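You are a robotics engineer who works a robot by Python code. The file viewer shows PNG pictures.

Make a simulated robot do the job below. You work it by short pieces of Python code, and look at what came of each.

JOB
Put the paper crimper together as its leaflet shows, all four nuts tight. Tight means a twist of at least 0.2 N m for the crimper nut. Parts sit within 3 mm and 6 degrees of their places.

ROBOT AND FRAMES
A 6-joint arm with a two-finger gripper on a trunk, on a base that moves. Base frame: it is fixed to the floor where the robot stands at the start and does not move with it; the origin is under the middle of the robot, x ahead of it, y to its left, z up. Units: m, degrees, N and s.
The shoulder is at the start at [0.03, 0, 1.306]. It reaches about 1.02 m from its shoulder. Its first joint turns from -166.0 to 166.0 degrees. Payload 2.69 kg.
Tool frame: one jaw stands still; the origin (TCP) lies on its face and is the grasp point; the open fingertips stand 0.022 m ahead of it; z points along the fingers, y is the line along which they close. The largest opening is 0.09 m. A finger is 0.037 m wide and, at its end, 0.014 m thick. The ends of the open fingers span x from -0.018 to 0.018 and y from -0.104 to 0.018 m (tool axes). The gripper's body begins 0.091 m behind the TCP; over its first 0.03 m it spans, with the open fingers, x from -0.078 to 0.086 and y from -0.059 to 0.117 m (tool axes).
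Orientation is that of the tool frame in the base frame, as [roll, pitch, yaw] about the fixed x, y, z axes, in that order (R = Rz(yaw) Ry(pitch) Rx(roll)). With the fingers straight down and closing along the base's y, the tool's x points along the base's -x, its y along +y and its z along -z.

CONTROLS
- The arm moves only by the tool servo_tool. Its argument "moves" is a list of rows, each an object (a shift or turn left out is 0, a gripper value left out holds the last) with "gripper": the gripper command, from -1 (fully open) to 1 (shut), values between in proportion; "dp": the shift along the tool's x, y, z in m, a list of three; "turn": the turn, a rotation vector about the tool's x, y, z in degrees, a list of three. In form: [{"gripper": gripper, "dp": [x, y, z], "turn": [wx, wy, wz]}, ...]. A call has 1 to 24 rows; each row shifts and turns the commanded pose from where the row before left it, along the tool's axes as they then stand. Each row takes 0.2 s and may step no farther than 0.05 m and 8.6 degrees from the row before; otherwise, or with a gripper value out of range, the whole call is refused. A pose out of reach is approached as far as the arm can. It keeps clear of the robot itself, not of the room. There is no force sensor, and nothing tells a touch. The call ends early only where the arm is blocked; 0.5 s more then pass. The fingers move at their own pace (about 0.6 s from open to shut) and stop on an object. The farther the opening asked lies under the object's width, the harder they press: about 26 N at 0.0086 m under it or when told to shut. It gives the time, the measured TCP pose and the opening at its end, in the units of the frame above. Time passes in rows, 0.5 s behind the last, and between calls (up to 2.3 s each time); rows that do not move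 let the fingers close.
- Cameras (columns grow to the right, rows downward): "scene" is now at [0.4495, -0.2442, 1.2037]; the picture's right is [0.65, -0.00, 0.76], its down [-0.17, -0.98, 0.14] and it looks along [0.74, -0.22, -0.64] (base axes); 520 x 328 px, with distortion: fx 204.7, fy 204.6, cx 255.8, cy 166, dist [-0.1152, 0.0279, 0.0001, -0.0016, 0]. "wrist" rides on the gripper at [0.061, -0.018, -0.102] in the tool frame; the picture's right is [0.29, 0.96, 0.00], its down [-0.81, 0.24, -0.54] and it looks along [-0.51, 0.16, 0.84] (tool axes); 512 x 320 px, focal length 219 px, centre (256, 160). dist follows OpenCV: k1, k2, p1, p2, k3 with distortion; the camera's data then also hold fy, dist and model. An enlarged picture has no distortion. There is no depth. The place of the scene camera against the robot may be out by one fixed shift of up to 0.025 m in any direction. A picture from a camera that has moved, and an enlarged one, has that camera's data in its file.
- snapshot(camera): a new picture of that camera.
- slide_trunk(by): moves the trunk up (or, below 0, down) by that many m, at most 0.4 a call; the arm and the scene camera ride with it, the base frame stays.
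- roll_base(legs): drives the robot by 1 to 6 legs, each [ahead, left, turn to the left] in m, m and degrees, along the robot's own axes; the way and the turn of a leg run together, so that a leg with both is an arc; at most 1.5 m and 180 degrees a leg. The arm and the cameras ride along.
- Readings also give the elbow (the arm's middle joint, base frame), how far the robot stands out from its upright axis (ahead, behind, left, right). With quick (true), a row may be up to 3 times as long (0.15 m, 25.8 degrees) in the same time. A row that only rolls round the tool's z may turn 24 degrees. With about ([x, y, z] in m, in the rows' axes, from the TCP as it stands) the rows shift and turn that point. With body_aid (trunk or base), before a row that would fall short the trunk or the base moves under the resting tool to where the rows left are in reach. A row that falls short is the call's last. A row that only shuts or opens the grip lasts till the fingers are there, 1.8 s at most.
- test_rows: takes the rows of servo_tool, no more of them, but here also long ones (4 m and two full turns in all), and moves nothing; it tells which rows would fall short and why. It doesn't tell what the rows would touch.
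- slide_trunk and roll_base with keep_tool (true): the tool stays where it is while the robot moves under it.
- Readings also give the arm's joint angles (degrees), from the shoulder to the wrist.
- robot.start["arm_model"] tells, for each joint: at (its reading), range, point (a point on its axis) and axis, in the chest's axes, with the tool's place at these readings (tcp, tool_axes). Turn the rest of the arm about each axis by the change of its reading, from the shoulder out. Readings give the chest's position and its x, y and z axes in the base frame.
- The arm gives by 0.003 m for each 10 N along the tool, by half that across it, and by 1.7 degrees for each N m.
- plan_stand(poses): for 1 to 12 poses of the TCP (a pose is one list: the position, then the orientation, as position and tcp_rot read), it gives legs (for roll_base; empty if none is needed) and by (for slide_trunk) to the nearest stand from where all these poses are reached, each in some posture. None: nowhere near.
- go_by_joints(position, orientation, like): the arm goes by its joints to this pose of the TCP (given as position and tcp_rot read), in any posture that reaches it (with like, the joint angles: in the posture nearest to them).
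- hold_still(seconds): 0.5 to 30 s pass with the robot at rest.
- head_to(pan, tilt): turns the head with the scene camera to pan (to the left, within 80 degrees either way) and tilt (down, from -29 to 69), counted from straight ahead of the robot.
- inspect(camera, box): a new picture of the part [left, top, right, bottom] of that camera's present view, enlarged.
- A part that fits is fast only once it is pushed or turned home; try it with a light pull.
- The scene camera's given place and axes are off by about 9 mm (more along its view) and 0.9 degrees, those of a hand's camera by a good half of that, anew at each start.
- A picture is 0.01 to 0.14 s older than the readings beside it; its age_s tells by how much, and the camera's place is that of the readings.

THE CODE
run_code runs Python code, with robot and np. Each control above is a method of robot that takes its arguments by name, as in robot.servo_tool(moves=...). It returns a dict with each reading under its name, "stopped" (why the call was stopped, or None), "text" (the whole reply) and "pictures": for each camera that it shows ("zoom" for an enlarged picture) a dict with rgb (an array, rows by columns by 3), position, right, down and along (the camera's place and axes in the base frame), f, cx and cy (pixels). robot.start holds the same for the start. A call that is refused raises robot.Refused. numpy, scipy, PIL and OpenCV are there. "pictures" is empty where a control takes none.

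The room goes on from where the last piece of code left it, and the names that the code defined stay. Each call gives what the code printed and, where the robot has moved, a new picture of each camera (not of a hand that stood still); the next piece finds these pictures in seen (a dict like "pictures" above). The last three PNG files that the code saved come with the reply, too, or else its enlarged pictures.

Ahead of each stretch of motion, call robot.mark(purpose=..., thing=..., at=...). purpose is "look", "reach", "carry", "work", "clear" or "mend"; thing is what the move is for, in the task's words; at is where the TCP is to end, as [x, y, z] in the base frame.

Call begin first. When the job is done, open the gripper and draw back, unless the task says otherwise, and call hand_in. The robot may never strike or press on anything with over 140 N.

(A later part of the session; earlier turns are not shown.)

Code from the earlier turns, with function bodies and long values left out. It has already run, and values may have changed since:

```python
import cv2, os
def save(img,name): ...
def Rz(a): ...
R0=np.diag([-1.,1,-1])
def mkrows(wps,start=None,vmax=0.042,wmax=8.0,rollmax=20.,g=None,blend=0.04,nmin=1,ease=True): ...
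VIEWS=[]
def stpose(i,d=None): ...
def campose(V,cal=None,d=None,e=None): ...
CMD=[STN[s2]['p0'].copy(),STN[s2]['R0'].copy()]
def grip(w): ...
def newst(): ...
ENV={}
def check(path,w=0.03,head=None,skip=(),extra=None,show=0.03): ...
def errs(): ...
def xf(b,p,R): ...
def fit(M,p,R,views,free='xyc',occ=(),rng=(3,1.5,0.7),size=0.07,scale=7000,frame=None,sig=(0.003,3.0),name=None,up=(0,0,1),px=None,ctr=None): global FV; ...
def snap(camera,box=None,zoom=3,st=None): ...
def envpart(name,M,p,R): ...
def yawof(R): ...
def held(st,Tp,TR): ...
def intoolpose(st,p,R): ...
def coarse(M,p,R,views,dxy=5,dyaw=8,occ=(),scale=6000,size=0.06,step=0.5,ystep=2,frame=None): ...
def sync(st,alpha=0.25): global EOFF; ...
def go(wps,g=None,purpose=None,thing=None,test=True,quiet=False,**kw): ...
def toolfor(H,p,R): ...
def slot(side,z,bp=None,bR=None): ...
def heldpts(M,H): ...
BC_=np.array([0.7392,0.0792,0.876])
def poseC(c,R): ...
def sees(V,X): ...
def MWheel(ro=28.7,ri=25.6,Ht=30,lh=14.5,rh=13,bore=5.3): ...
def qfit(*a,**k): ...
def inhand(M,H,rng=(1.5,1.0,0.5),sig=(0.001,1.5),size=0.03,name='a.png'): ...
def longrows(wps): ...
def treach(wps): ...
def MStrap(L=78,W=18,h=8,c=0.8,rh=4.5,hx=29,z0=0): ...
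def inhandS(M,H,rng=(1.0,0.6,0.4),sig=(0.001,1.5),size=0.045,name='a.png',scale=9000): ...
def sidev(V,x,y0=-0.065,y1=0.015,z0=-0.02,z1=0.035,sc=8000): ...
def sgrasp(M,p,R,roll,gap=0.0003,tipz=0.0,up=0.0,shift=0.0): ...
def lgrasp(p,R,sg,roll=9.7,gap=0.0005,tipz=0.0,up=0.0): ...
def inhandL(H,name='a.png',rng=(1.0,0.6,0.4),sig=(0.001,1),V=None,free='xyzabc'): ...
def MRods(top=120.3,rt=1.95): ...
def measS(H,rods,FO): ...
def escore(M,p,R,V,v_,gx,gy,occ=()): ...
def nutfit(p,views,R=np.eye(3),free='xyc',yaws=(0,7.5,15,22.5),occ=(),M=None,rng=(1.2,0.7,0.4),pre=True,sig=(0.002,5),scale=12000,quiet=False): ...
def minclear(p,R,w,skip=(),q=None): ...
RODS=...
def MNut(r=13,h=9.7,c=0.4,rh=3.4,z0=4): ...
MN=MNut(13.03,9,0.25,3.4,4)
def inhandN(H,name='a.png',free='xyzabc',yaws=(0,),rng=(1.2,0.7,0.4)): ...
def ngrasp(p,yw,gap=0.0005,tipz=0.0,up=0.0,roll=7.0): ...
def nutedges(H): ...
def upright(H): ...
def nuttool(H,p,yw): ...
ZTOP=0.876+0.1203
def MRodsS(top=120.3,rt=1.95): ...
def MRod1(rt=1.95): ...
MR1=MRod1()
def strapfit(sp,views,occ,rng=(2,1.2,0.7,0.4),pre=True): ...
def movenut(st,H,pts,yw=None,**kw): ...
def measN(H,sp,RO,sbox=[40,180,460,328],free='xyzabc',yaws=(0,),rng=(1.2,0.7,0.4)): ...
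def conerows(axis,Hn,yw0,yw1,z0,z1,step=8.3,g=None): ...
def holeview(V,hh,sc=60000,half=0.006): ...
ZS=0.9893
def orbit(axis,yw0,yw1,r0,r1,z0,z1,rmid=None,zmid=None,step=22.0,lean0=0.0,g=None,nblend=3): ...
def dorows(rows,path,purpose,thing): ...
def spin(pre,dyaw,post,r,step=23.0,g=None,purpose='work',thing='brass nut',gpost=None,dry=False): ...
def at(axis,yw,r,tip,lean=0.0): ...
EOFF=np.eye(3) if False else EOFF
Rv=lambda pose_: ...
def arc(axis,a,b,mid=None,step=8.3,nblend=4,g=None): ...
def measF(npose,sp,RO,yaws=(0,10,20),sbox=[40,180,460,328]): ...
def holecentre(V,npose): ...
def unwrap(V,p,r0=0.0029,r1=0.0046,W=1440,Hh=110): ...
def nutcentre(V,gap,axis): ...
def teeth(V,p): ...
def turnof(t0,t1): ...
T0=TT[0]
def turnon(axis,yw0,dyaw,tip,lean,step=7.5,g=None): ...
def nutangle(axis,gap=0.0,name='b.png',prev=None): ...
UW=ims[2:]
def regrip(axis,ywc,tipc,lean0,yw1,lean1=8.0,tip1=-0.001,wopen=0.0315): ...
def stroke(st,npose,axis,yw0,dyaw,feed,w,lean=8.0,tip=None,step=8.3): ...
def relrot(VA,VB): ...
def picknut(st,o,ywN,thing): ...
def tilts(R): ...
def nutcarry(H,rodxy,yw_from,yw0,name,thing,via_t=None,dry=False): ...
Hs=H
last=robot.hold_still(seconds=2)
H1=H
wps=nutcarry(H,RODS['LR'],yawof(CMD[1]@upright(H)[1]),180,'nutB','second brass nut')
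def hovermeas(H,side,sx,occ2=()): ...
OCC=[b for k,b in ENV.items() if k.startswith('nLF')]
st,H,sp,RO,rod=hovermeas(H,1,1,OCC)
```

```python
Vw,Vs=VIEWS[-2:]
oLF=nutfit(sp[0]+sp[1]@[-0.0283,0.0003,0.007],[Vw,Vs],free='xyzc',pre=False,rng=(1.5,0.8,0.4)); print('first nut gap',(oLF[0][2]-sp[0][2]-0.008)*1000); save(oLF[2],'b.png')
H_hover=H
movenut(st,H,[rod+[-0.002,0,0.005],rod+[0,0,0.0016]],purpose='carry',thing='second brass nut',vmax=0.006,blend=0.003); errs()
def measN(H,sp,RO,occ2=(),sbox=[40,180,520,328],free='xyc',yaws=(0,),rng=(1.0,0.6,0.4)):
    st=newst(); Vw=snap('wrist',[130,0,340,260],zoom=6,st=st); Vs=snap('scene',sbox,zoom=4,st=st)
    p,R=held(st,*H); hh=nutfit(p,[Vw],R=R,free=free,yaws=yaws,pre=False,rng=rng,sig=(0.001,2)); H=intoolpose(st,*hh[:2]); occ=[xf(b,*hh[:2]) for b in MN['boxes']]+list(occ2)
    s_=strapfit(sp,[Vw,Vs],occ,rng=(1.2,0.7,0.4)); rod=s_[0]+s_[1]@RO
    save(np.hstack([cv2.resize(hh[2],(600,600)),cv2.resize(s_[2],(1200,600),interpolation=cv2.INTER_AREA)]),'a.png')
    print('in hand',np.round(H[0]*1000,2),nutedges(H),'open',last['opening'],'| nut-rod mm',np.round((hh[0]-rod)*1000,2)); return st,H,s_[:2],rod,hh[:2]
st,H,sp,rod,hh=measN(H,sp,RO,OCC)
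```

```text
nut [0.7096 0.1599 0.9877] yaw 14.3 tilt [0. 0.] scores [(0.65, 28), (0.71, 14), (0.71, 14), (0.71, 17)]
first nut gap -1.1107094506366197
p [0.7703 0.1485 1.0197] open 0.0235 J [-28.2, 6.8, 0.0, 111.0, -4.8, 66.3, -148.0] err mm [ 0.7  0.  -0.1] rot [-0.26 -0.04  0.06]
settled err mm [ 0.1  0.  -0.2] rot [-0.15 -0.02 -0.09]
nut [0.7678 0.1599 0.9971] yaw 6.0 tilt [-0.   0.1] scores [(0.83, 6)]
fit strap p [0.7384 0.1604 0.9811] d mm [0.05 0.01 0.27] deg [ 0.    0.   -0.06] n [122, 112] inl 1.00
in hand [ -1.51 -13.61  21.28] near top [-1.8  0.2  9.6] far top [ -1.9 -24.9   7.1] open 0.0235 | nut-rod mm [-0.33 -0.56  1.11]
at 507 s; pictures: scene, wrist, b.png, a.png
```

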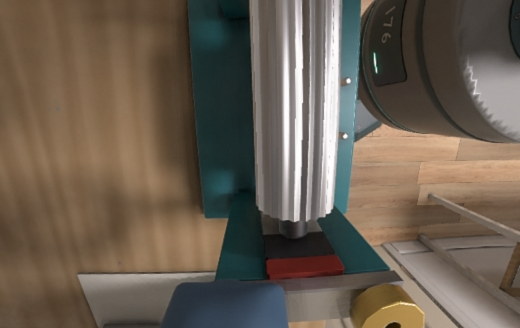

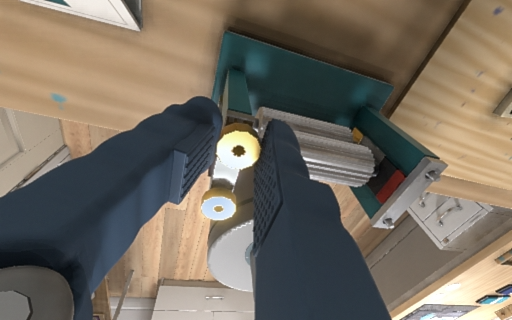

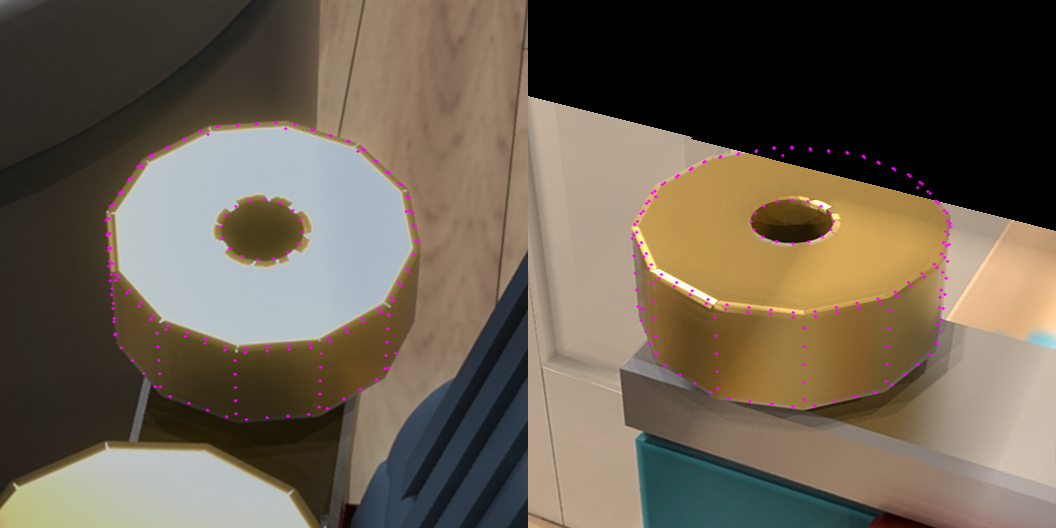

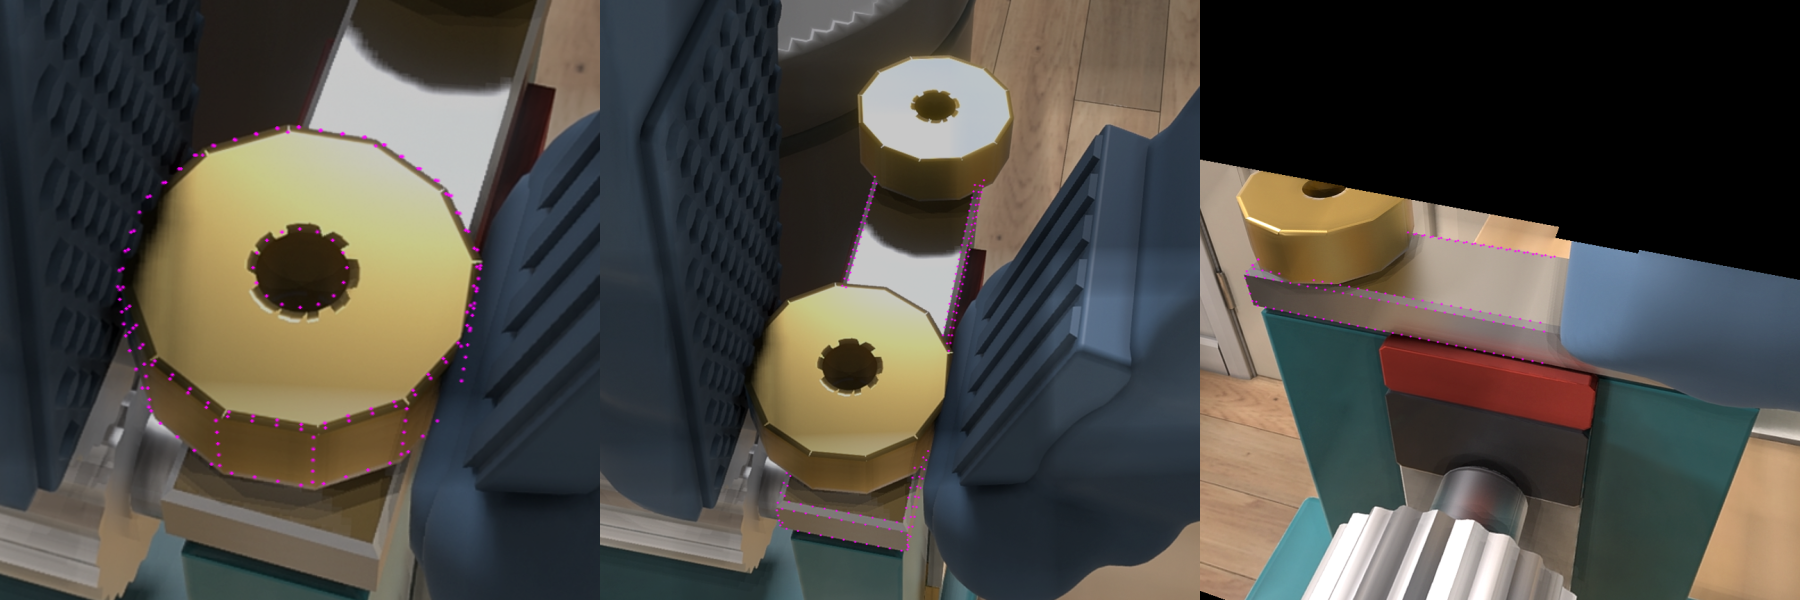

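```python
movenut(st,H,[rod+[-0.0002,0,-0.0042]],purpose='carry',thing='second brass nut',vmax=0.003); errs()
st,H,sp,rod,hh=measN(H,sp,RO,OCC,free='xyzc')
```

```text
p [0.7707 0.1496 1.0167] open 0.0238 J [-28.2, 7.0, 0.0, 111.4, -4.8, 65.6, -147.8] err mm [0.8 0.6 2.4] rot [-0.16 -0.04  0.04]
settled err mm [0.8 0.2 1. ] rot [-0.06 -0.1  -0.06]
nut [0.7684 0.1604 0.992 ] yaw 6.2 tilt [-0.1  0.1] scores [(0.84, 6)]
fit strap p [0.739  0.1598 0.9805] d mm [-0.31  0.41 -0.62] deg [ 0.    0.   -0.68] n [86, 123] inl 1.00
in hand [ -1.84 -13.52  22.11] near top [-2.1  0.3 10.4] far top [ -2.2 -24.8   7.9] open 0.0238 | nut-rod mm [-0.42  0.54 -3.37]
at 508 s; pictures: scene, wrist, a.png
```

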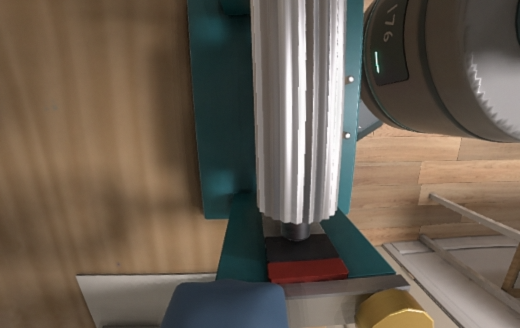

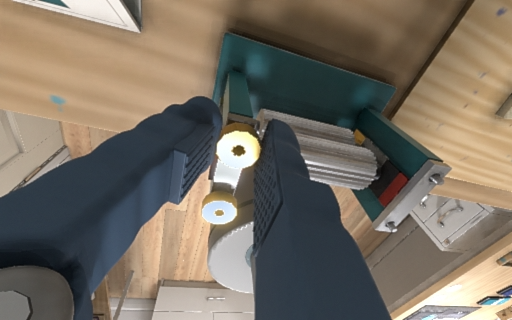

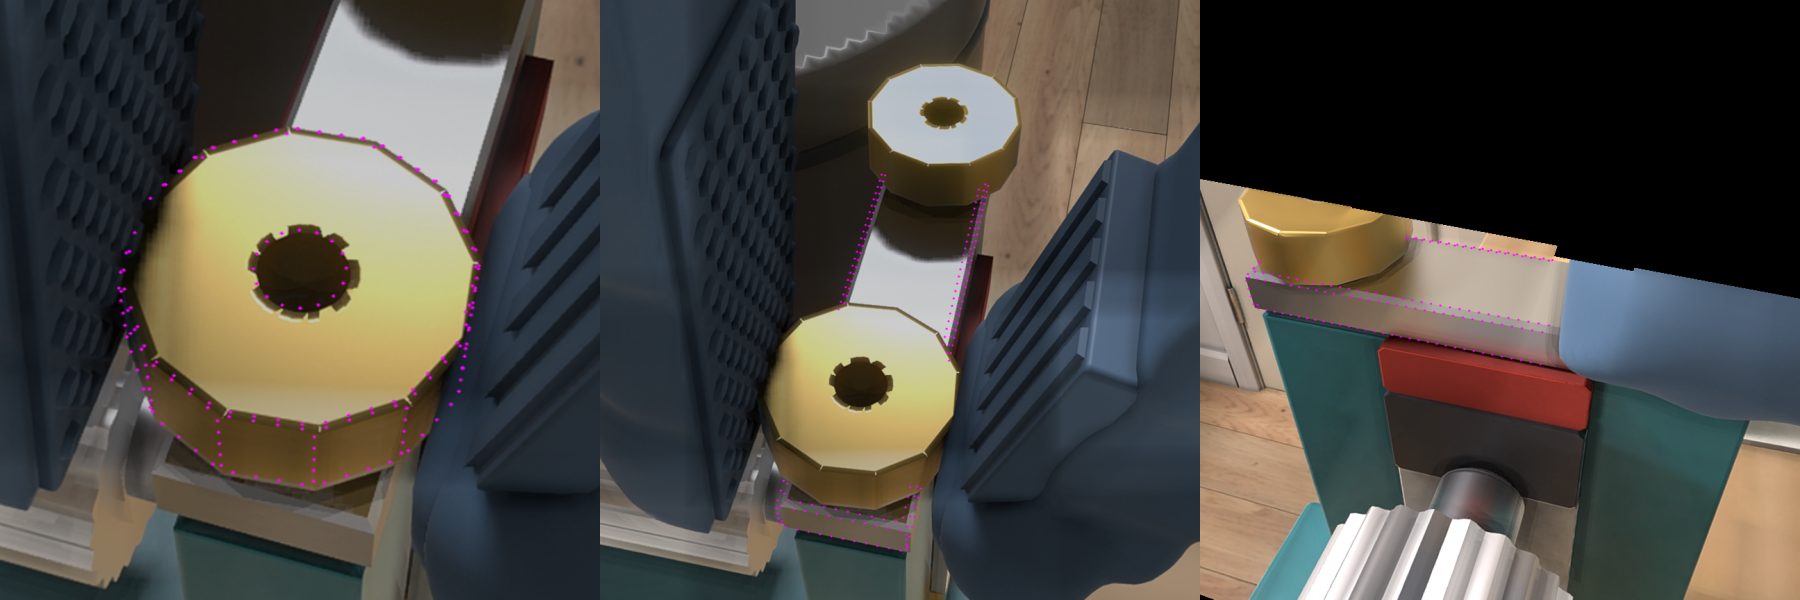

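```python
def firststroke(H,AX,yw1,thing):
    Hn=upright(H); ywc=yawof(CMD[1]@Hn[1])%360; zc=(CMD[0]+CMD[1]@Hn[0])[2]
    rows,path,off=conerows(AX,Hn,ywc,yw1,zc,zc-0.0009); print(len(rows),off)
    check(path,0.024,show=0.012,skip=tuple(k for k in ENV if k[:2] in('sL','sR','rL','rR','ro','fL','fR')))
    dorows(rows,path,'work',thing); errs(); return Hn
AX=np.array([0.7682,0.1600]); AXLF=np.array([0.7102,0.1601])
Hn=firststroke(H_hover,AX,-138,'second brass nut')
def measF(npose,sp,RO,yaws=(0,10,20),sbox=[40,180,520,328],occ2=()):
    """nut on the rod (free or held), fitted upright"""
    st=newst(); Vw=snap('wrist',[90,0,400,260],zoom=6,st=st); Vs=snap('scene',sbox,zoom=4,st=st)
    occ=[xf(b,*npose[:2]) for b in MN['boxes']]+list(occ2)
    s_=strapfit(sp,[Vw,Vs],occ,rng=(1.2,0.7,0.4)); rod=s_[0]+s_[1]@RO
    g=np.r_[rod[:2],rod[2]+(npose[0][2]-(sp[0]+sp[1]@RO)[2])]
    hh=nutfit(g,[Vw],R=Rz(yawof(npose[1])),free='xyc',yaws=yaws,pre=True,rng=(1.0,0.6,0.4),sig=(0.002,6)); hh=(holecentre(Vw,hh),hh[1],hh[2])
    cw=campose(Vw)[0]; c=hh[0]+[0,0,0.013]; u=(cw-c)/(cw-c)[2]; dz=(rod[:2]-hh[0][:2])@u[:2]/(u[:2]@u[:2]); p=hh[0]+u*dz
    pt,Rt=stpose(st); Hc=intoolpose(st,p,hh[1]); tipz=(pt+Rt@[0,0,0.022])[2]
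    print('gap over strap %.2f mm | side miss %.2f |'%((p[2]-s_[0][2]-0.008)*1000,np.linalg.norm(p[:2]-rod[:2])*1000),nutedges(Hc),'flat vs pad %.1f deg'%((yawof(hh[1])-yawof(Rt@R0.T)+15)%30-15),'| tip over strap %.1f'%((tipz-s_[0][2]-0.008)*1000),'open',last['opening'],'rod',np.round(rod,4),'marks',turnof(T0,teeth(Vw,hh[0])))
    UW.append(unwrap(Vw,hh[0])); save(np.vstack(UW[-4:]),'b.png')
    save(np.hstack([cv2.resize(hh[2],(500,500)),cv2.resize(holeview(Vw,(p,hh[1])),(500,500),interpolation=cv2.INTER_AREA),cv2.resize(s_[2],(1000,500),interpolation=cv2.INTER_AREA)[:,:990]]),'a.png')
    return st,(p,hh[1]),s_[:2],rod
UW=[]
st,npose,sp,rod=measF((hh[0]-[0,0,0.001],hh[1]),sp,RO,occ2=OCC)
```

```text
40 [-0.0004  0.0004  0.    ]
J range [ -29.    4.  111.   -7.   54. -144.] [-25.   7. 116.   7.  67. 171.]
[(('mov', 'nLF:5'), 12, 30), (('mov', 'nLF:0'), 12, 30)]
p [0.7759 0.1544 1.0135] open 0.0235 J [-29.0, 6.2, 0.0, 112.7, -6.6, 61.4, 171.5] err mm [-1.6  1.5  0.1] rot [-0.01  0.07  0.2 ]
settled err mm [-0.7  0.9  0.1] rot [0.12 0.09 0.18]
fit strap p [0.7374 0.1609 0.9805] d mm [-0.19  0.04 -0.02] deg [ 0.    0.   -0.27] n [39, 36] inl 0.99
nut [0.7673 0.1608 0.991 ] yaw 19.0 tilt [0. 0.] scores [(0.72, 7), (0.81, 19), (0.79, 23)]
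gap over strap 2.46 mm | side miss 0.06 | near top [-2.2  0.1  9.7] far top [ -2.3 -25.    7.3] flat vs pad 6.8 deg | tip over strap 3.1 open 0.0235 rod [0.7671 0.1608 0.9954] marks [(331.5, np.float64(0.59)), (239.0, np.float64(0.42)), (157.0, np.float64(0.28))]
at 516 s; pictures: scene, wrist, b.png, a.png
```

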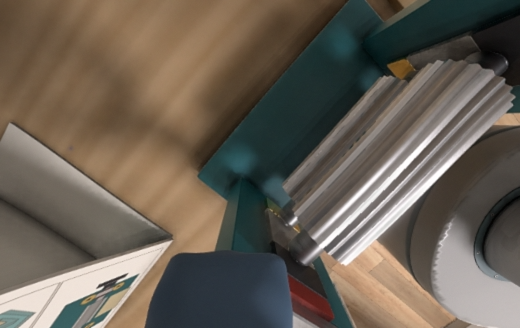

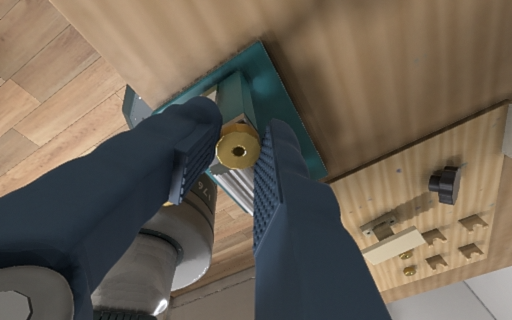

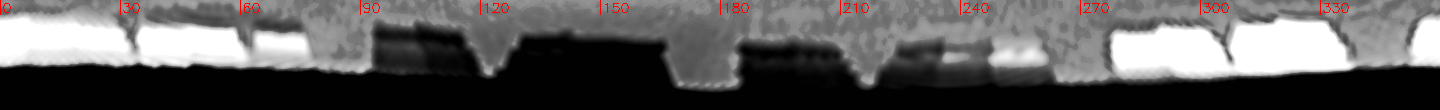

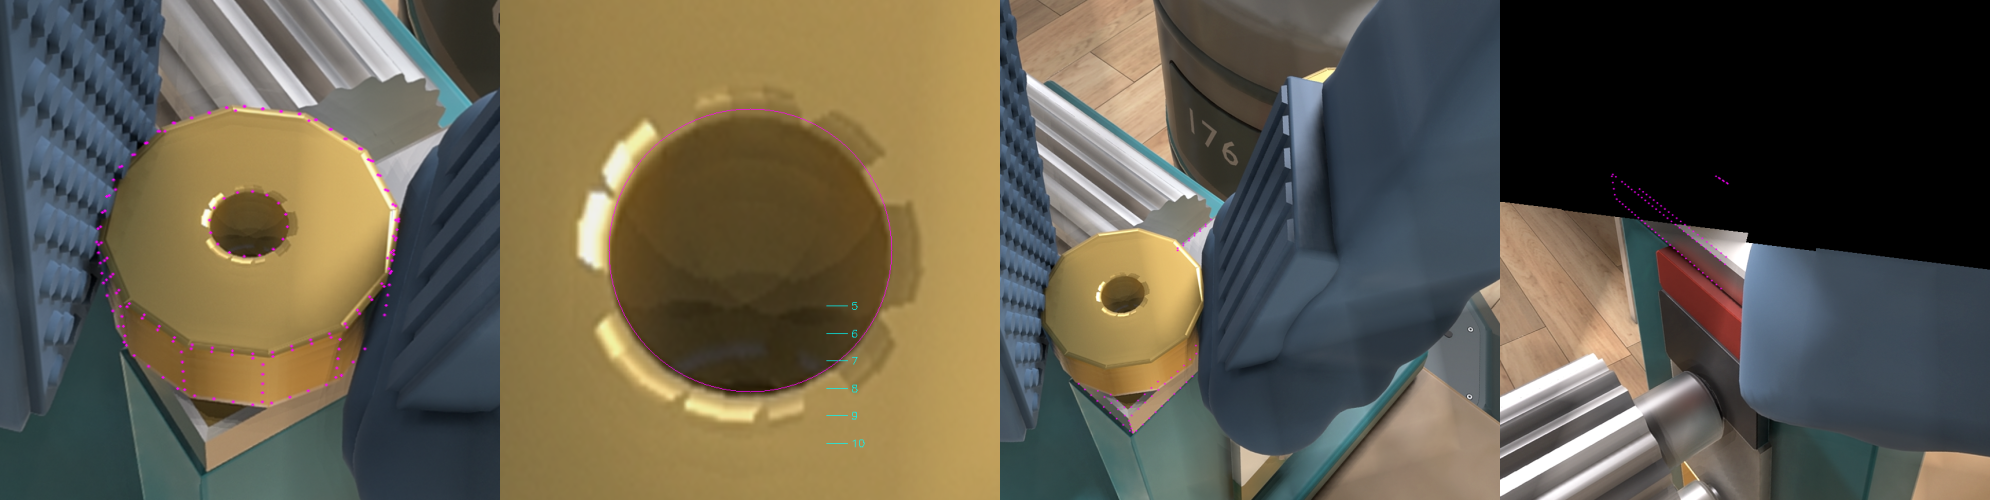

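```python
def cycle(AX,ywc,tipc,leanc,yw1,dyaw,gap,w=0.0200,tip1=0.0012,lean=7.5,thing='brass nut'):
    regrip(AX,ywc,tipc,leanc,yw1,lean1=lean,tip1=tip1)
    st,npose,t=nutangle(AX,gap)
    Hc=intoolpose(st,*npose)
    assert abs(Hc[0][0])<0.0045 and -0.021<Hc[0][1]<-0.012, Hc[0]
    ywc,tipc=stroke(st,npose,AX,yw1,dyaw,0.001*dyaw/360,w,lean=lean)
    return ywc,tipc,(npose[0]-[0,0,0.001*dyaw/360],npose[1]@Rz(-dyaw))
tipn=(CMD[0]+CMD[1]@[0,0,0.022])[2]-ZS; leann=np.degrees(np.arccos(-CMD[1][2,2])); ywn=yawof(CMD[1]@R0.T); print(tipn,leann,ywn)
rows,path=arc(AX,(ywn,0.0127,tipn,leann),(201,0.0134,0.0012,7.5),mid=(0.0162,0.004)); check(path,0.0315,show=0.012,skip=tuple(k for k in ENV if k[:2] in('sL','sR','rL','rR','ro','fL','fR')))
ywc,tipc,np_=cycle(AX,ywn,tipn,leann,201,337,0.0024)
st,npose,sp,rod=measF(np_,sp,RO,occ2=OCC)
```

```text
0.0021978131153590486 5.82117531639491 -138.0
J range [ -29.    4.  111.   -8.   54. -166.] [-25.   7. 115.   8.  68. 166.]
[(('mov', 'nLF:0'), 10, 3), (('mov', 'nLF:5'), 10, 3), (('mov', 'nLF:4'), 12, 4)]
p [0.7716 0.1489 1.0124] open 0.0315 J [-29.8, 6.3, 0.0, 113.2, -8.7, 62.4, -165.8] err mm [-1.   0.3  0.1] rot [-0.46  0.36  0.3 ]
settled err mm [ 0.   0.1 -1.4] rot [-0.32  0.24  0.22]
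tool yaw -158.8 nut yaw 21.4 marks at [(240.0, np.float64(0.58)), (332.5, np.float64(0.51)), (66.5, np.float64(0.23))] open 0.0315 near top [-0.2 -1.2  6.4] far top [ -0.2 -26.2   3. ]
p [0.7767 0.1529 1.0106] open 0.0250 J [-29.8, 5.2, 0.0, 114.7, -8.6, 58.7, 171.6] err mm [0.5 1.2 1.3] rot [-0.07  0.07  0.2 ]
settled err mm [1.  0.4 0.7] rot [-0.    0.17  0.07]
tip was -0.2
fit strap p [0.7381 0.1604 0.9806] d mm [0.3  0.02 0.17] deg [0.   0.   0.21] n [40, 7] inl 1.00
nut [0.7682 0.1606 0.9906] yaw 12.9 tilt [0. 0.] scores [(0.82, 13), (0.72, 25), (0.82, 10)]
gap over strap 1.49 mm | side miss 0.14 | near top [-0.9 -0.5  6.9] far top [ -0.9 -25.5   3.6] flat vs pad -1.2 deg | tip over strap -0.5 open 0.025 rod [0.7679 0.1604 0.9955] marks [(261.5, np.float64(0.48)), (353.0, np.float64(0.38)), (45.5, np.float64(0.28))]
at 536 s; pictures: scene, wrist, b.png, a.png
```

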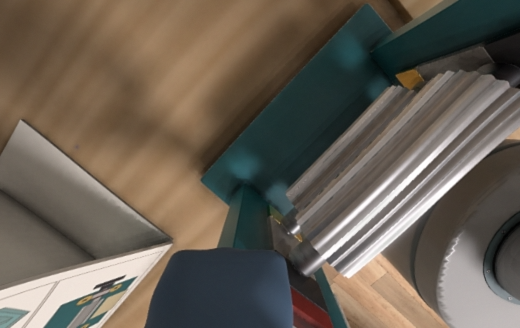

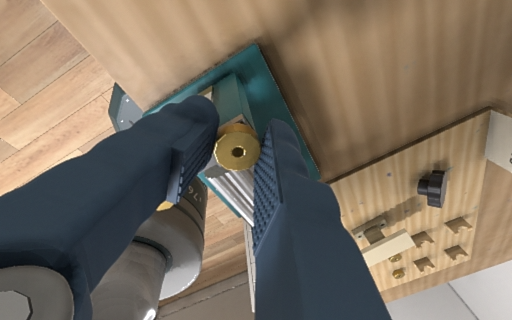

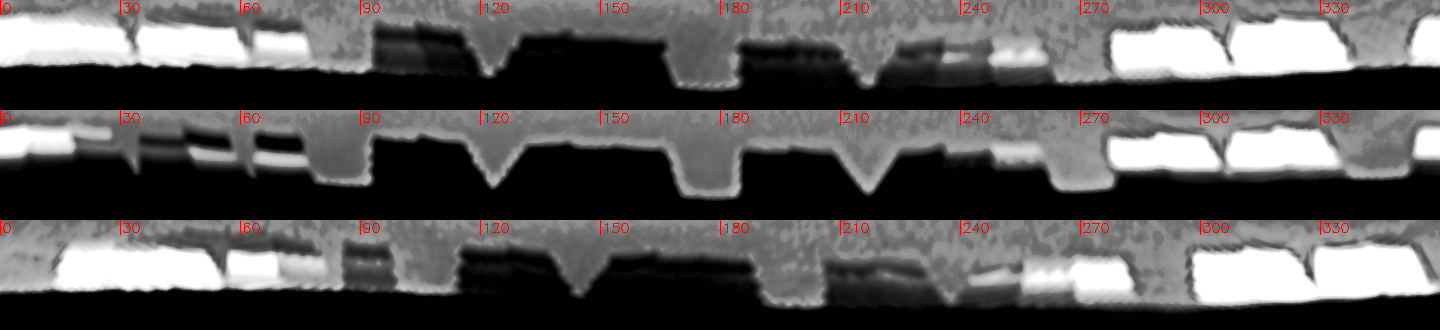

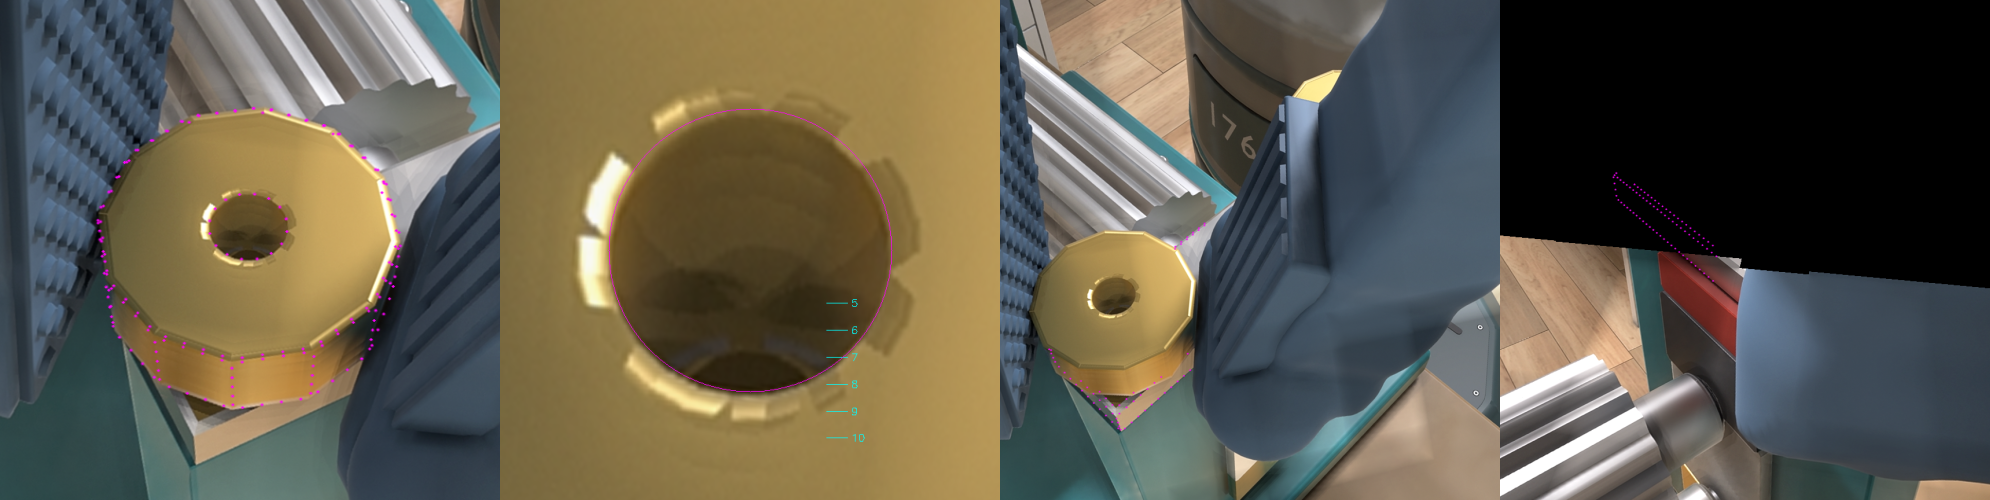

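```python
def stroke(st,npose,axis,yw0,dyaw,feed,w,lean=8.0,tip=None,step=8.3,thing='brass nut'):
    """close the last gap to the pad, grip, and turn clockwise by dyaw"""
    pt,Rt=stpose(st); Hc=intoolpose(st,*npose); ax=Hc[1][:,2]; u=np.array([0,1.,0]); u-=ax*(u@ax); u/=np.linalg.norm(u)
    e=Hc[0]+0.013*ax+0.0126*u; gapy=-e[1]-0.0002
    p1=pt+Rz(yw0)@[0,-gapy,0]+Rt@[e[0],0,0]; tip0=(pt+Rt@[0,0,0.022])[2]-ZS
    want=0.0008+feed; p1[2]=pt[2]+(want-tip0)*1.3
    r0=[{'dp':[float(x) for x in (CMD[1]@EOFF).T@(p1-CMD[0])]},{'gripper':grip(w)}]; CMD[0]=p1
    tip=want if tip is None else tip
    rows,path=arc(axis,(yw0,0.0127,tip,lean),(yw0-dyaw,0.0127,tip-feed,lean),step=step)
    rows=r0+rows; dorows(rows,path,'work',thing); errs(); print('tip was %.1f'%(tip0*1000)); return yw0-dyaw,tip-feed
ywc,tipc,np_=cycle(AX,ywc,0.0,7.5,201,336,0.0015,tip1=0.0018)
st,npose,t=nutangle(AX,0.0006)
ywc,tipc,np_=cycle(AX,ywc,tipc,7.5,201,336,0.0006,tip1=0.0018)
st,npose,sp,rod=measF(np_,sp,RO,occ2=OCC)
```

```text
p [0.7726 0.1498 1.0112] open 0.0313 J [-30.0, 6.2, 0.0, 113.3, -8.8, 62.2, -165.4] err mm [ 0.   1.2 -1.7] rot [-0.45  0.04  0.2 ]
settled err mm [-0.2  1.4 -1.9] rot [-0.32  0.    0.11]
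tool yaw -158.9 nut yaw 12.8 marks at [(263.5, np.float64(0.62)), (356.0, np.float64(0.33)), (219.0, np.float64(0.26))] open 0.0313 near top [ 0.7 -0.5  7.5] far top [  0.7 -25.5   4.1]
p [0.7755 0.1532 1.0104] open 0.0238 J [-29.8, 5.1, 0.0, 114.7, -8.5, 58.8, 170.5] err mm [-0.9  1.3 -1.5] rot [-0.07  0.07  0.4 ]
settled err mm [-0.4  1.  -1.2] rot [-0.03  0.34  0.21]
tip was -0.0
tool yaw -134.8 nut yaw 8.5 marks at [(288.5, np.float64(0.66)), (142.5, np.float64(0.26)), (335.5, np.float64(0.19))] open 0.0238 near top [-0.   0.1  8.2] far top [ -0.  -24.9   5. ]
p [0.7719 0.1502 1.0118] open 0.0315 J [-29.9, 6.0, 0.0, 113.5, -8.7, 62.1, -165.6] err mm [-0.6  1.6 -1.1] rot [-0.32 -0.01  0.3 ]
settled err mm [-0.3  0.8 -1.9] rot [-0.16 -0.16  0.24]
tool yaw -158.8 nut yaw 8.5 marks at [(289.0, np.float64(0.59)), (242.5, np.float64(0.31)), (194.5, np.float64(0.28))] open 0.0315 near top [ 0.3 -1.1  8.4] far top [  0.3 -26.1   5. ]
p [0.7751 0.1527 1.0115] open 0.0235 J [-30.0, 4.9, 0.0, 114.9, -8.7, 58.6, 170.4] err mm [-1.2  0.8 -0.4] rot [-0.21  0.07  0.6 ]
settled err mm [-0.5  0.8 -0.8] rot [-0.06 -0.04  0.59]
tip was -0.0
fit strap p [0.738  0.1602 0.9806] d mm [-0.15  0.29 -0.05] deg [ 0.    0.   -0.53] n [30, 8] inl 1.00
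nut [0.768  0.1605 0.9886] yaw 22.6 tilt [0. 0.] scores [(0.76, 2), (0.71, 11), (0.83, 23)]
gap over strap -0.28 mm | side miss 0.02 | near top [-0.2  0.2 10. ] far top [ -0.2 -24.8   6.6] flat vs pad 7.0 deg | tip over strap 0.8 open 0.0235 rod [0.7677 0.1603 0.9955] marks [(334.5, np.float64(0.63)), (66.5, np.float64(0.37)), (154.5, np.float64(0.23))]
at 575 s; pictures: scene, wrist, b.png, a.png
```

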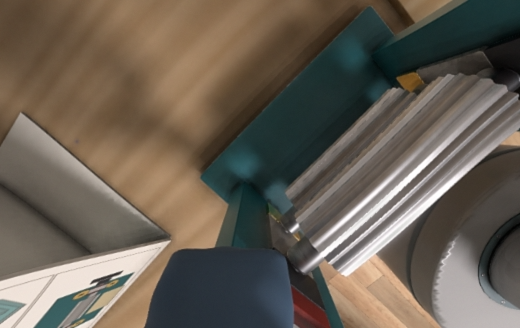

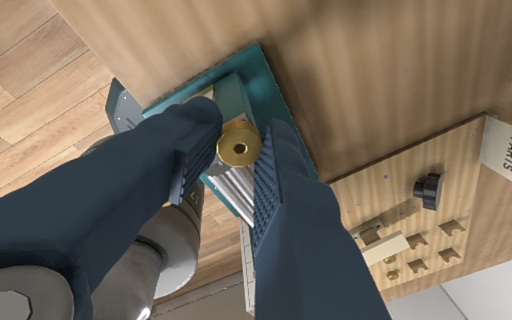

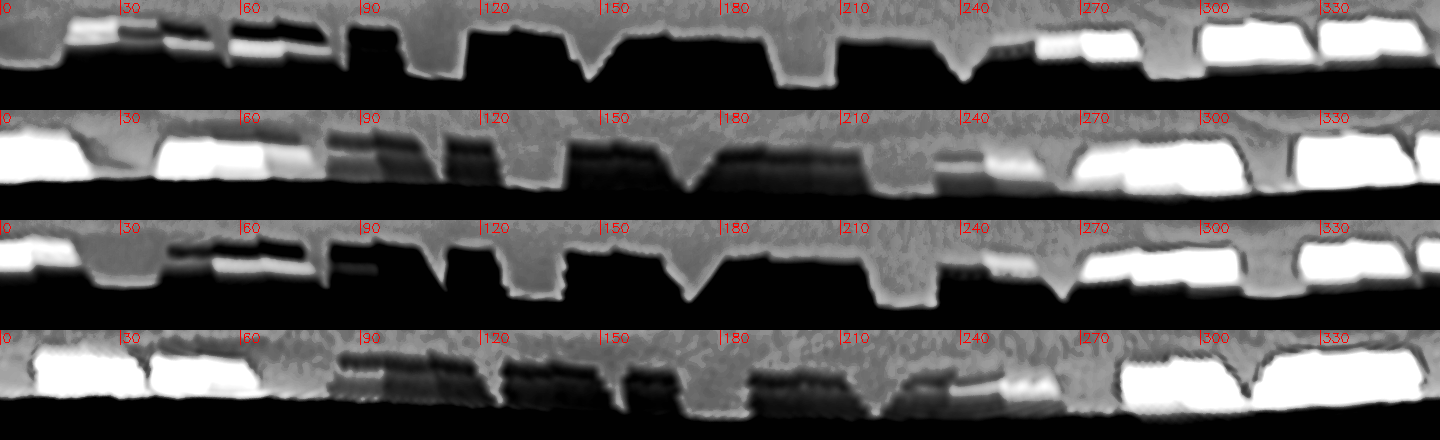

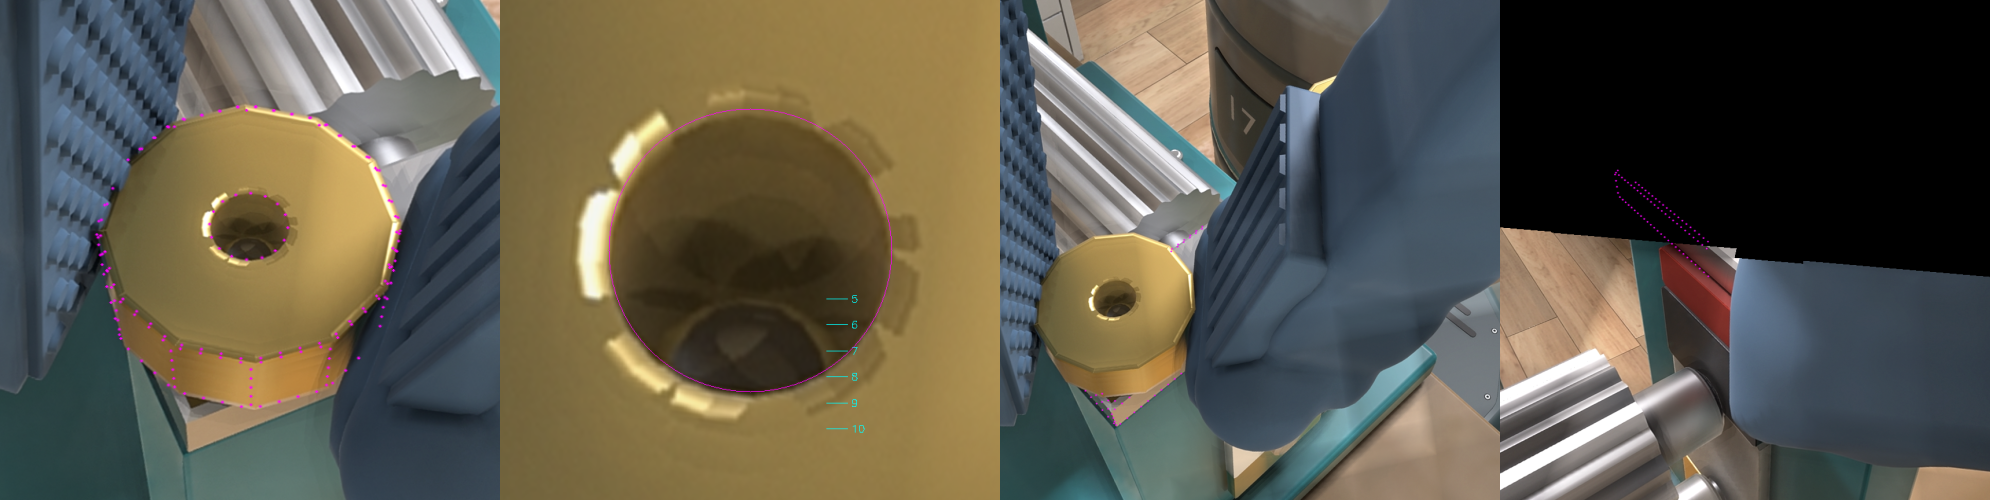

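```python
regrip(AX,ywc,tipc,7.5,201,lean1=8.0,tip1=0.0018)
st,npose,t=nutangle(AX,-0.0003)
ywc,tipc=stroke(st,npose,AX,201,250,0.0006,0.0,lean=8.0)
st,npose,t=nutangle(AX,-0.001)
```

```text
p [0.7715 0.1489 1.0117] open 0.0317 J [-30.1, 6.2, 0.0, 113.3, -9.0, 62.5, -165.4] err mm [-1.1  0.2 -1.2] rot [-0.33  0.3   0.5 ]
settled err mm [-0.9 -0.2 -1.5] rot [-0.27  0.33  0.46]
tool yaw -158.5 nut yaw 23.7 marks at [(335.5, np.float64(0.75)), (241.5, np.float64(0.29)), (67.0, np.float64(0.26))] open 0.0317 near top [ 0.8 -1.1  9.7] far top [  0.8 -26.    6.1]
p [0.777  0.1668 1.0105] open 0.0238 J [-26.5, 3.0, 0.0, 117.3, 2.2, 52.1, 74.6] err mm [ 0.1 -0.7 -1.4] rot [-0.21  0.08  1.2 ]
settled err mm [-0.  -1.1 -1.5] rot [-0.24  0.15  1.28]
tip was 0.3
tool yaw -47.7 nut yaw 10.6 marks at [(110.0, np.float64(0.49)), (19.0, np.float64(0.42)), (205.0, np.float64(0.25))] open 0.0238 near top [1.1 0.  9.4] far top [  1.1 -25.    6. ]
at 592 s; pictures: scene, wrist, b.png, a.png
```

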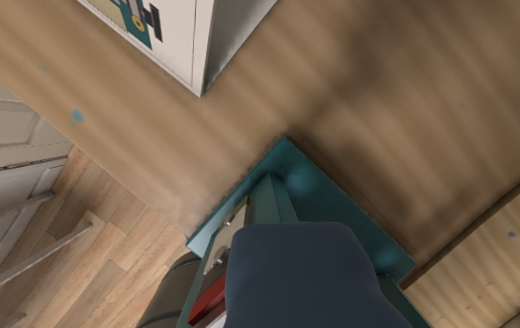

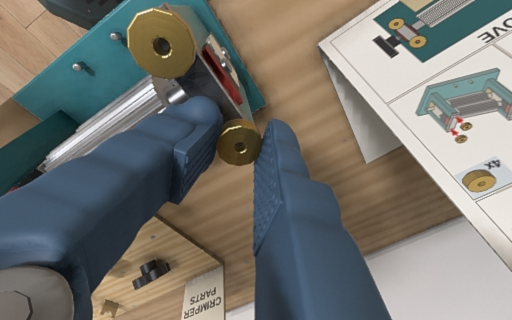

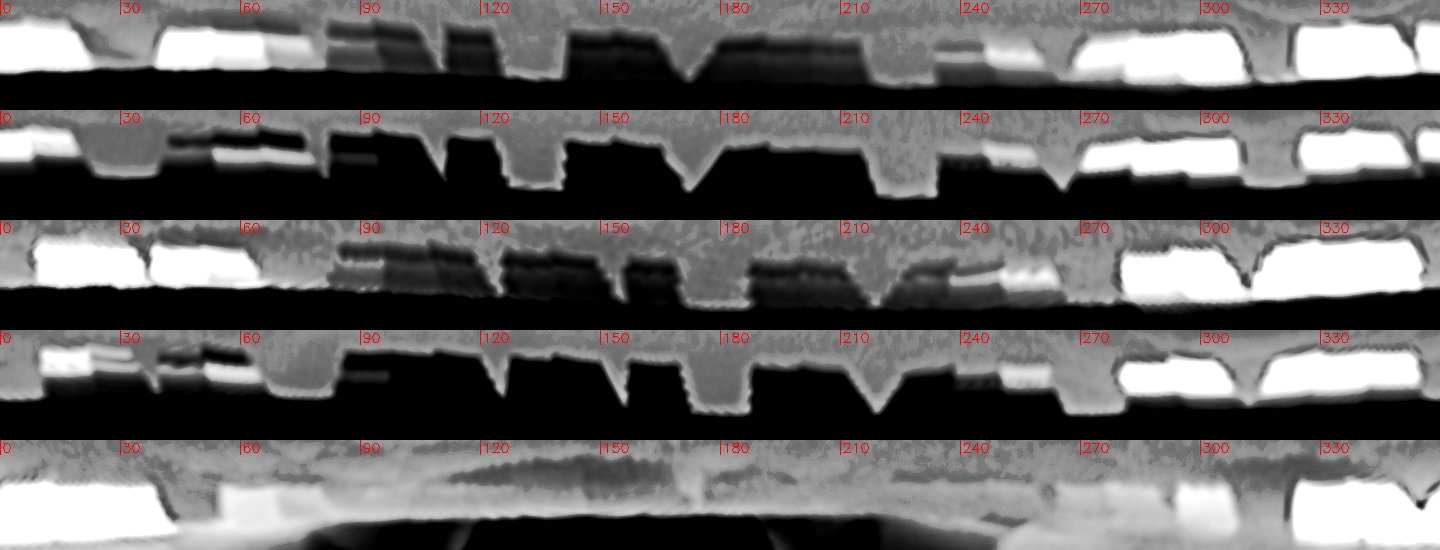

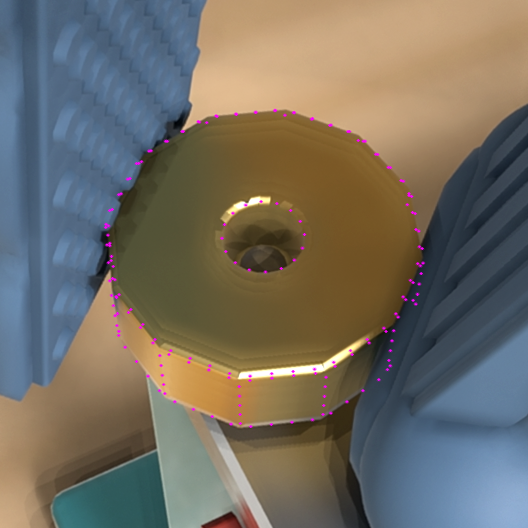

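```python
import inspect as _insp
st,npose,t=nutangle(AX,-0.0011)
ywc=turnon(AX,ywc,40,0.001,8.0,step=6)
st,npose,t=nutangle(AX,-0.0011)
print(ywc,last['joint angles'])
```

```text
tool yaw -47.7 nut yaw 9.5 marks at [(110.5, np.float64(0.5)), (19.0, np.float64(0.43)), (205.0, np.float64(0.23))] open 0.0238 near top [1.  0.  9.5] far top [  1.  -25.    6.1]
p [0.7778 0.1626 1.0111] open 0.0234 J [-29.0, 3.0, 0.0, 117.1, -5.1, 52.9, 121.8] err mm [-1.8  2.4 -1. ] rot [-0.3  -0.21  0.6 ]
settled err mm [-1.2  2.1 -1. ] rot [-0.22 -0.11  0.57]
tool yaw -88.4 nut yaw 8.8 marks at [(337.0, np.float64(0.32)), (208.0, np.float64(0.21)), (226.0, np.float64(0.2))] open 0.0234 near top [-2.   0.2 10.3] far top [ -2.1 -24.7   6.8]
-89 [-29.0, 3.0, 0.0, 117.1, -5.1, 52.9, 121.8]
at 594 s; pictures: scene, wrist, b.png, a.png
```

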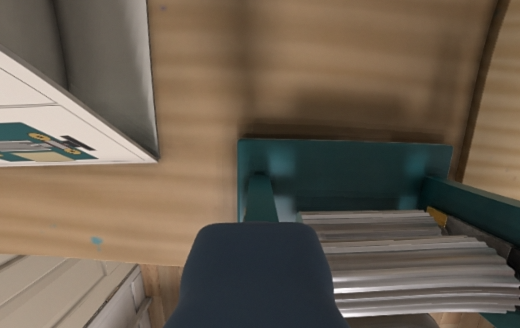

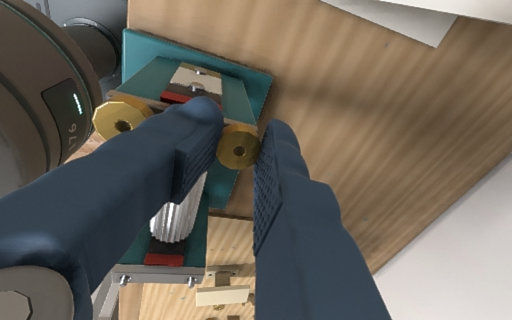

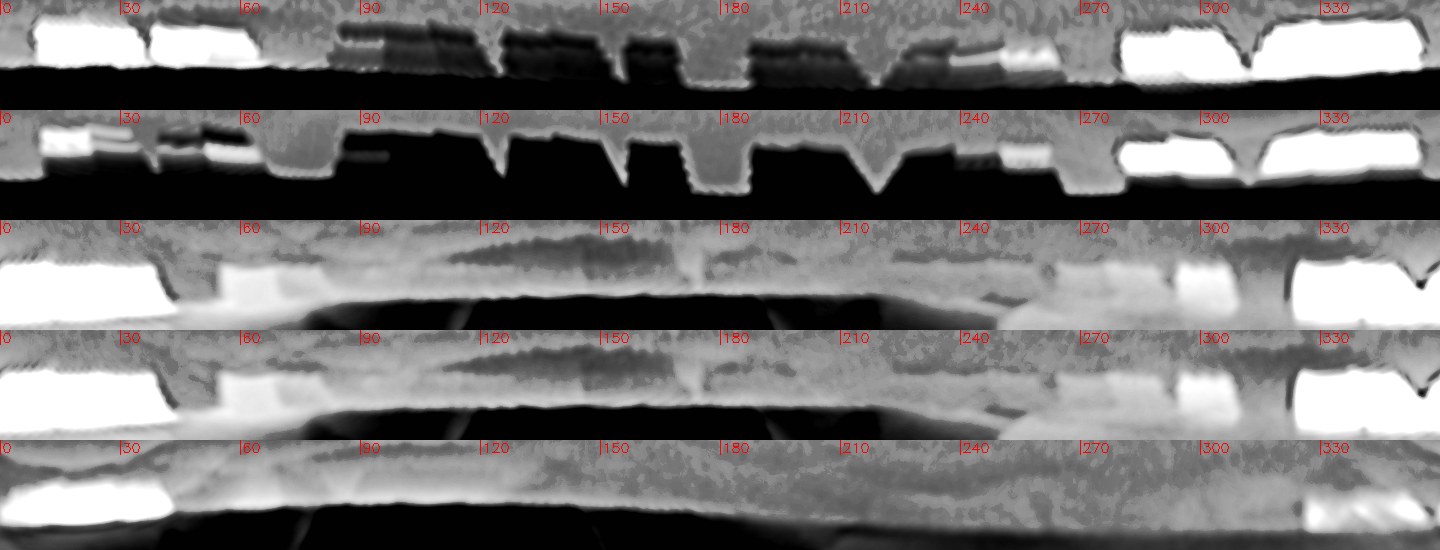

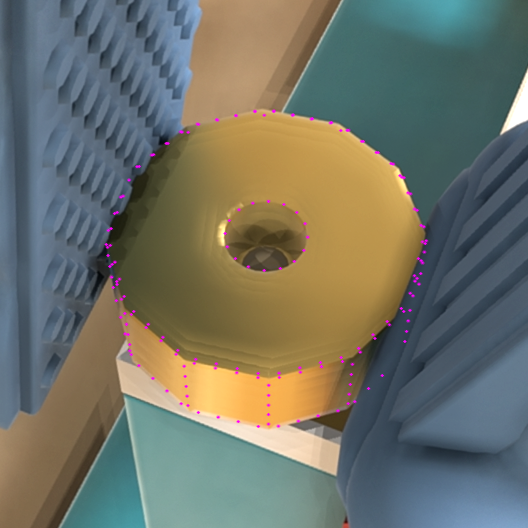

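```python
try:
    st,np2,sp2,rod2=measF(npose,sp,RO,occ2=OCC)
except Exception as e:
    import traceback; traceback.print_exc()
```

```text
fit strap p [0.738  0.16   0.9804] d mm [-0.01 -0.2  -0.16] deg [0.   0.   0.14] n [68] inl 1.00
nut [0.7677 0.1599 0.9877] yaw 8.8 tilt [0. 0.] scores [(0.75, 9), (0.7, 16), (0.7, 3)]
gap over strap -0.70 mm | side miss 0.02 | near top [-2.2  0.4 10.5] far top [ -2.2 -24.6   7. ] flat vs pad 7.2 deg | tip over strap 0.9 open 0.0234 rod [0.7677 0.1598 0.9953] marks [(334.5, np.float64(0.35)), (209.0, np.float64(0.32)), (220.5, np.float64(0.24))]
at 594 s; pictures: b.png, a.png
```

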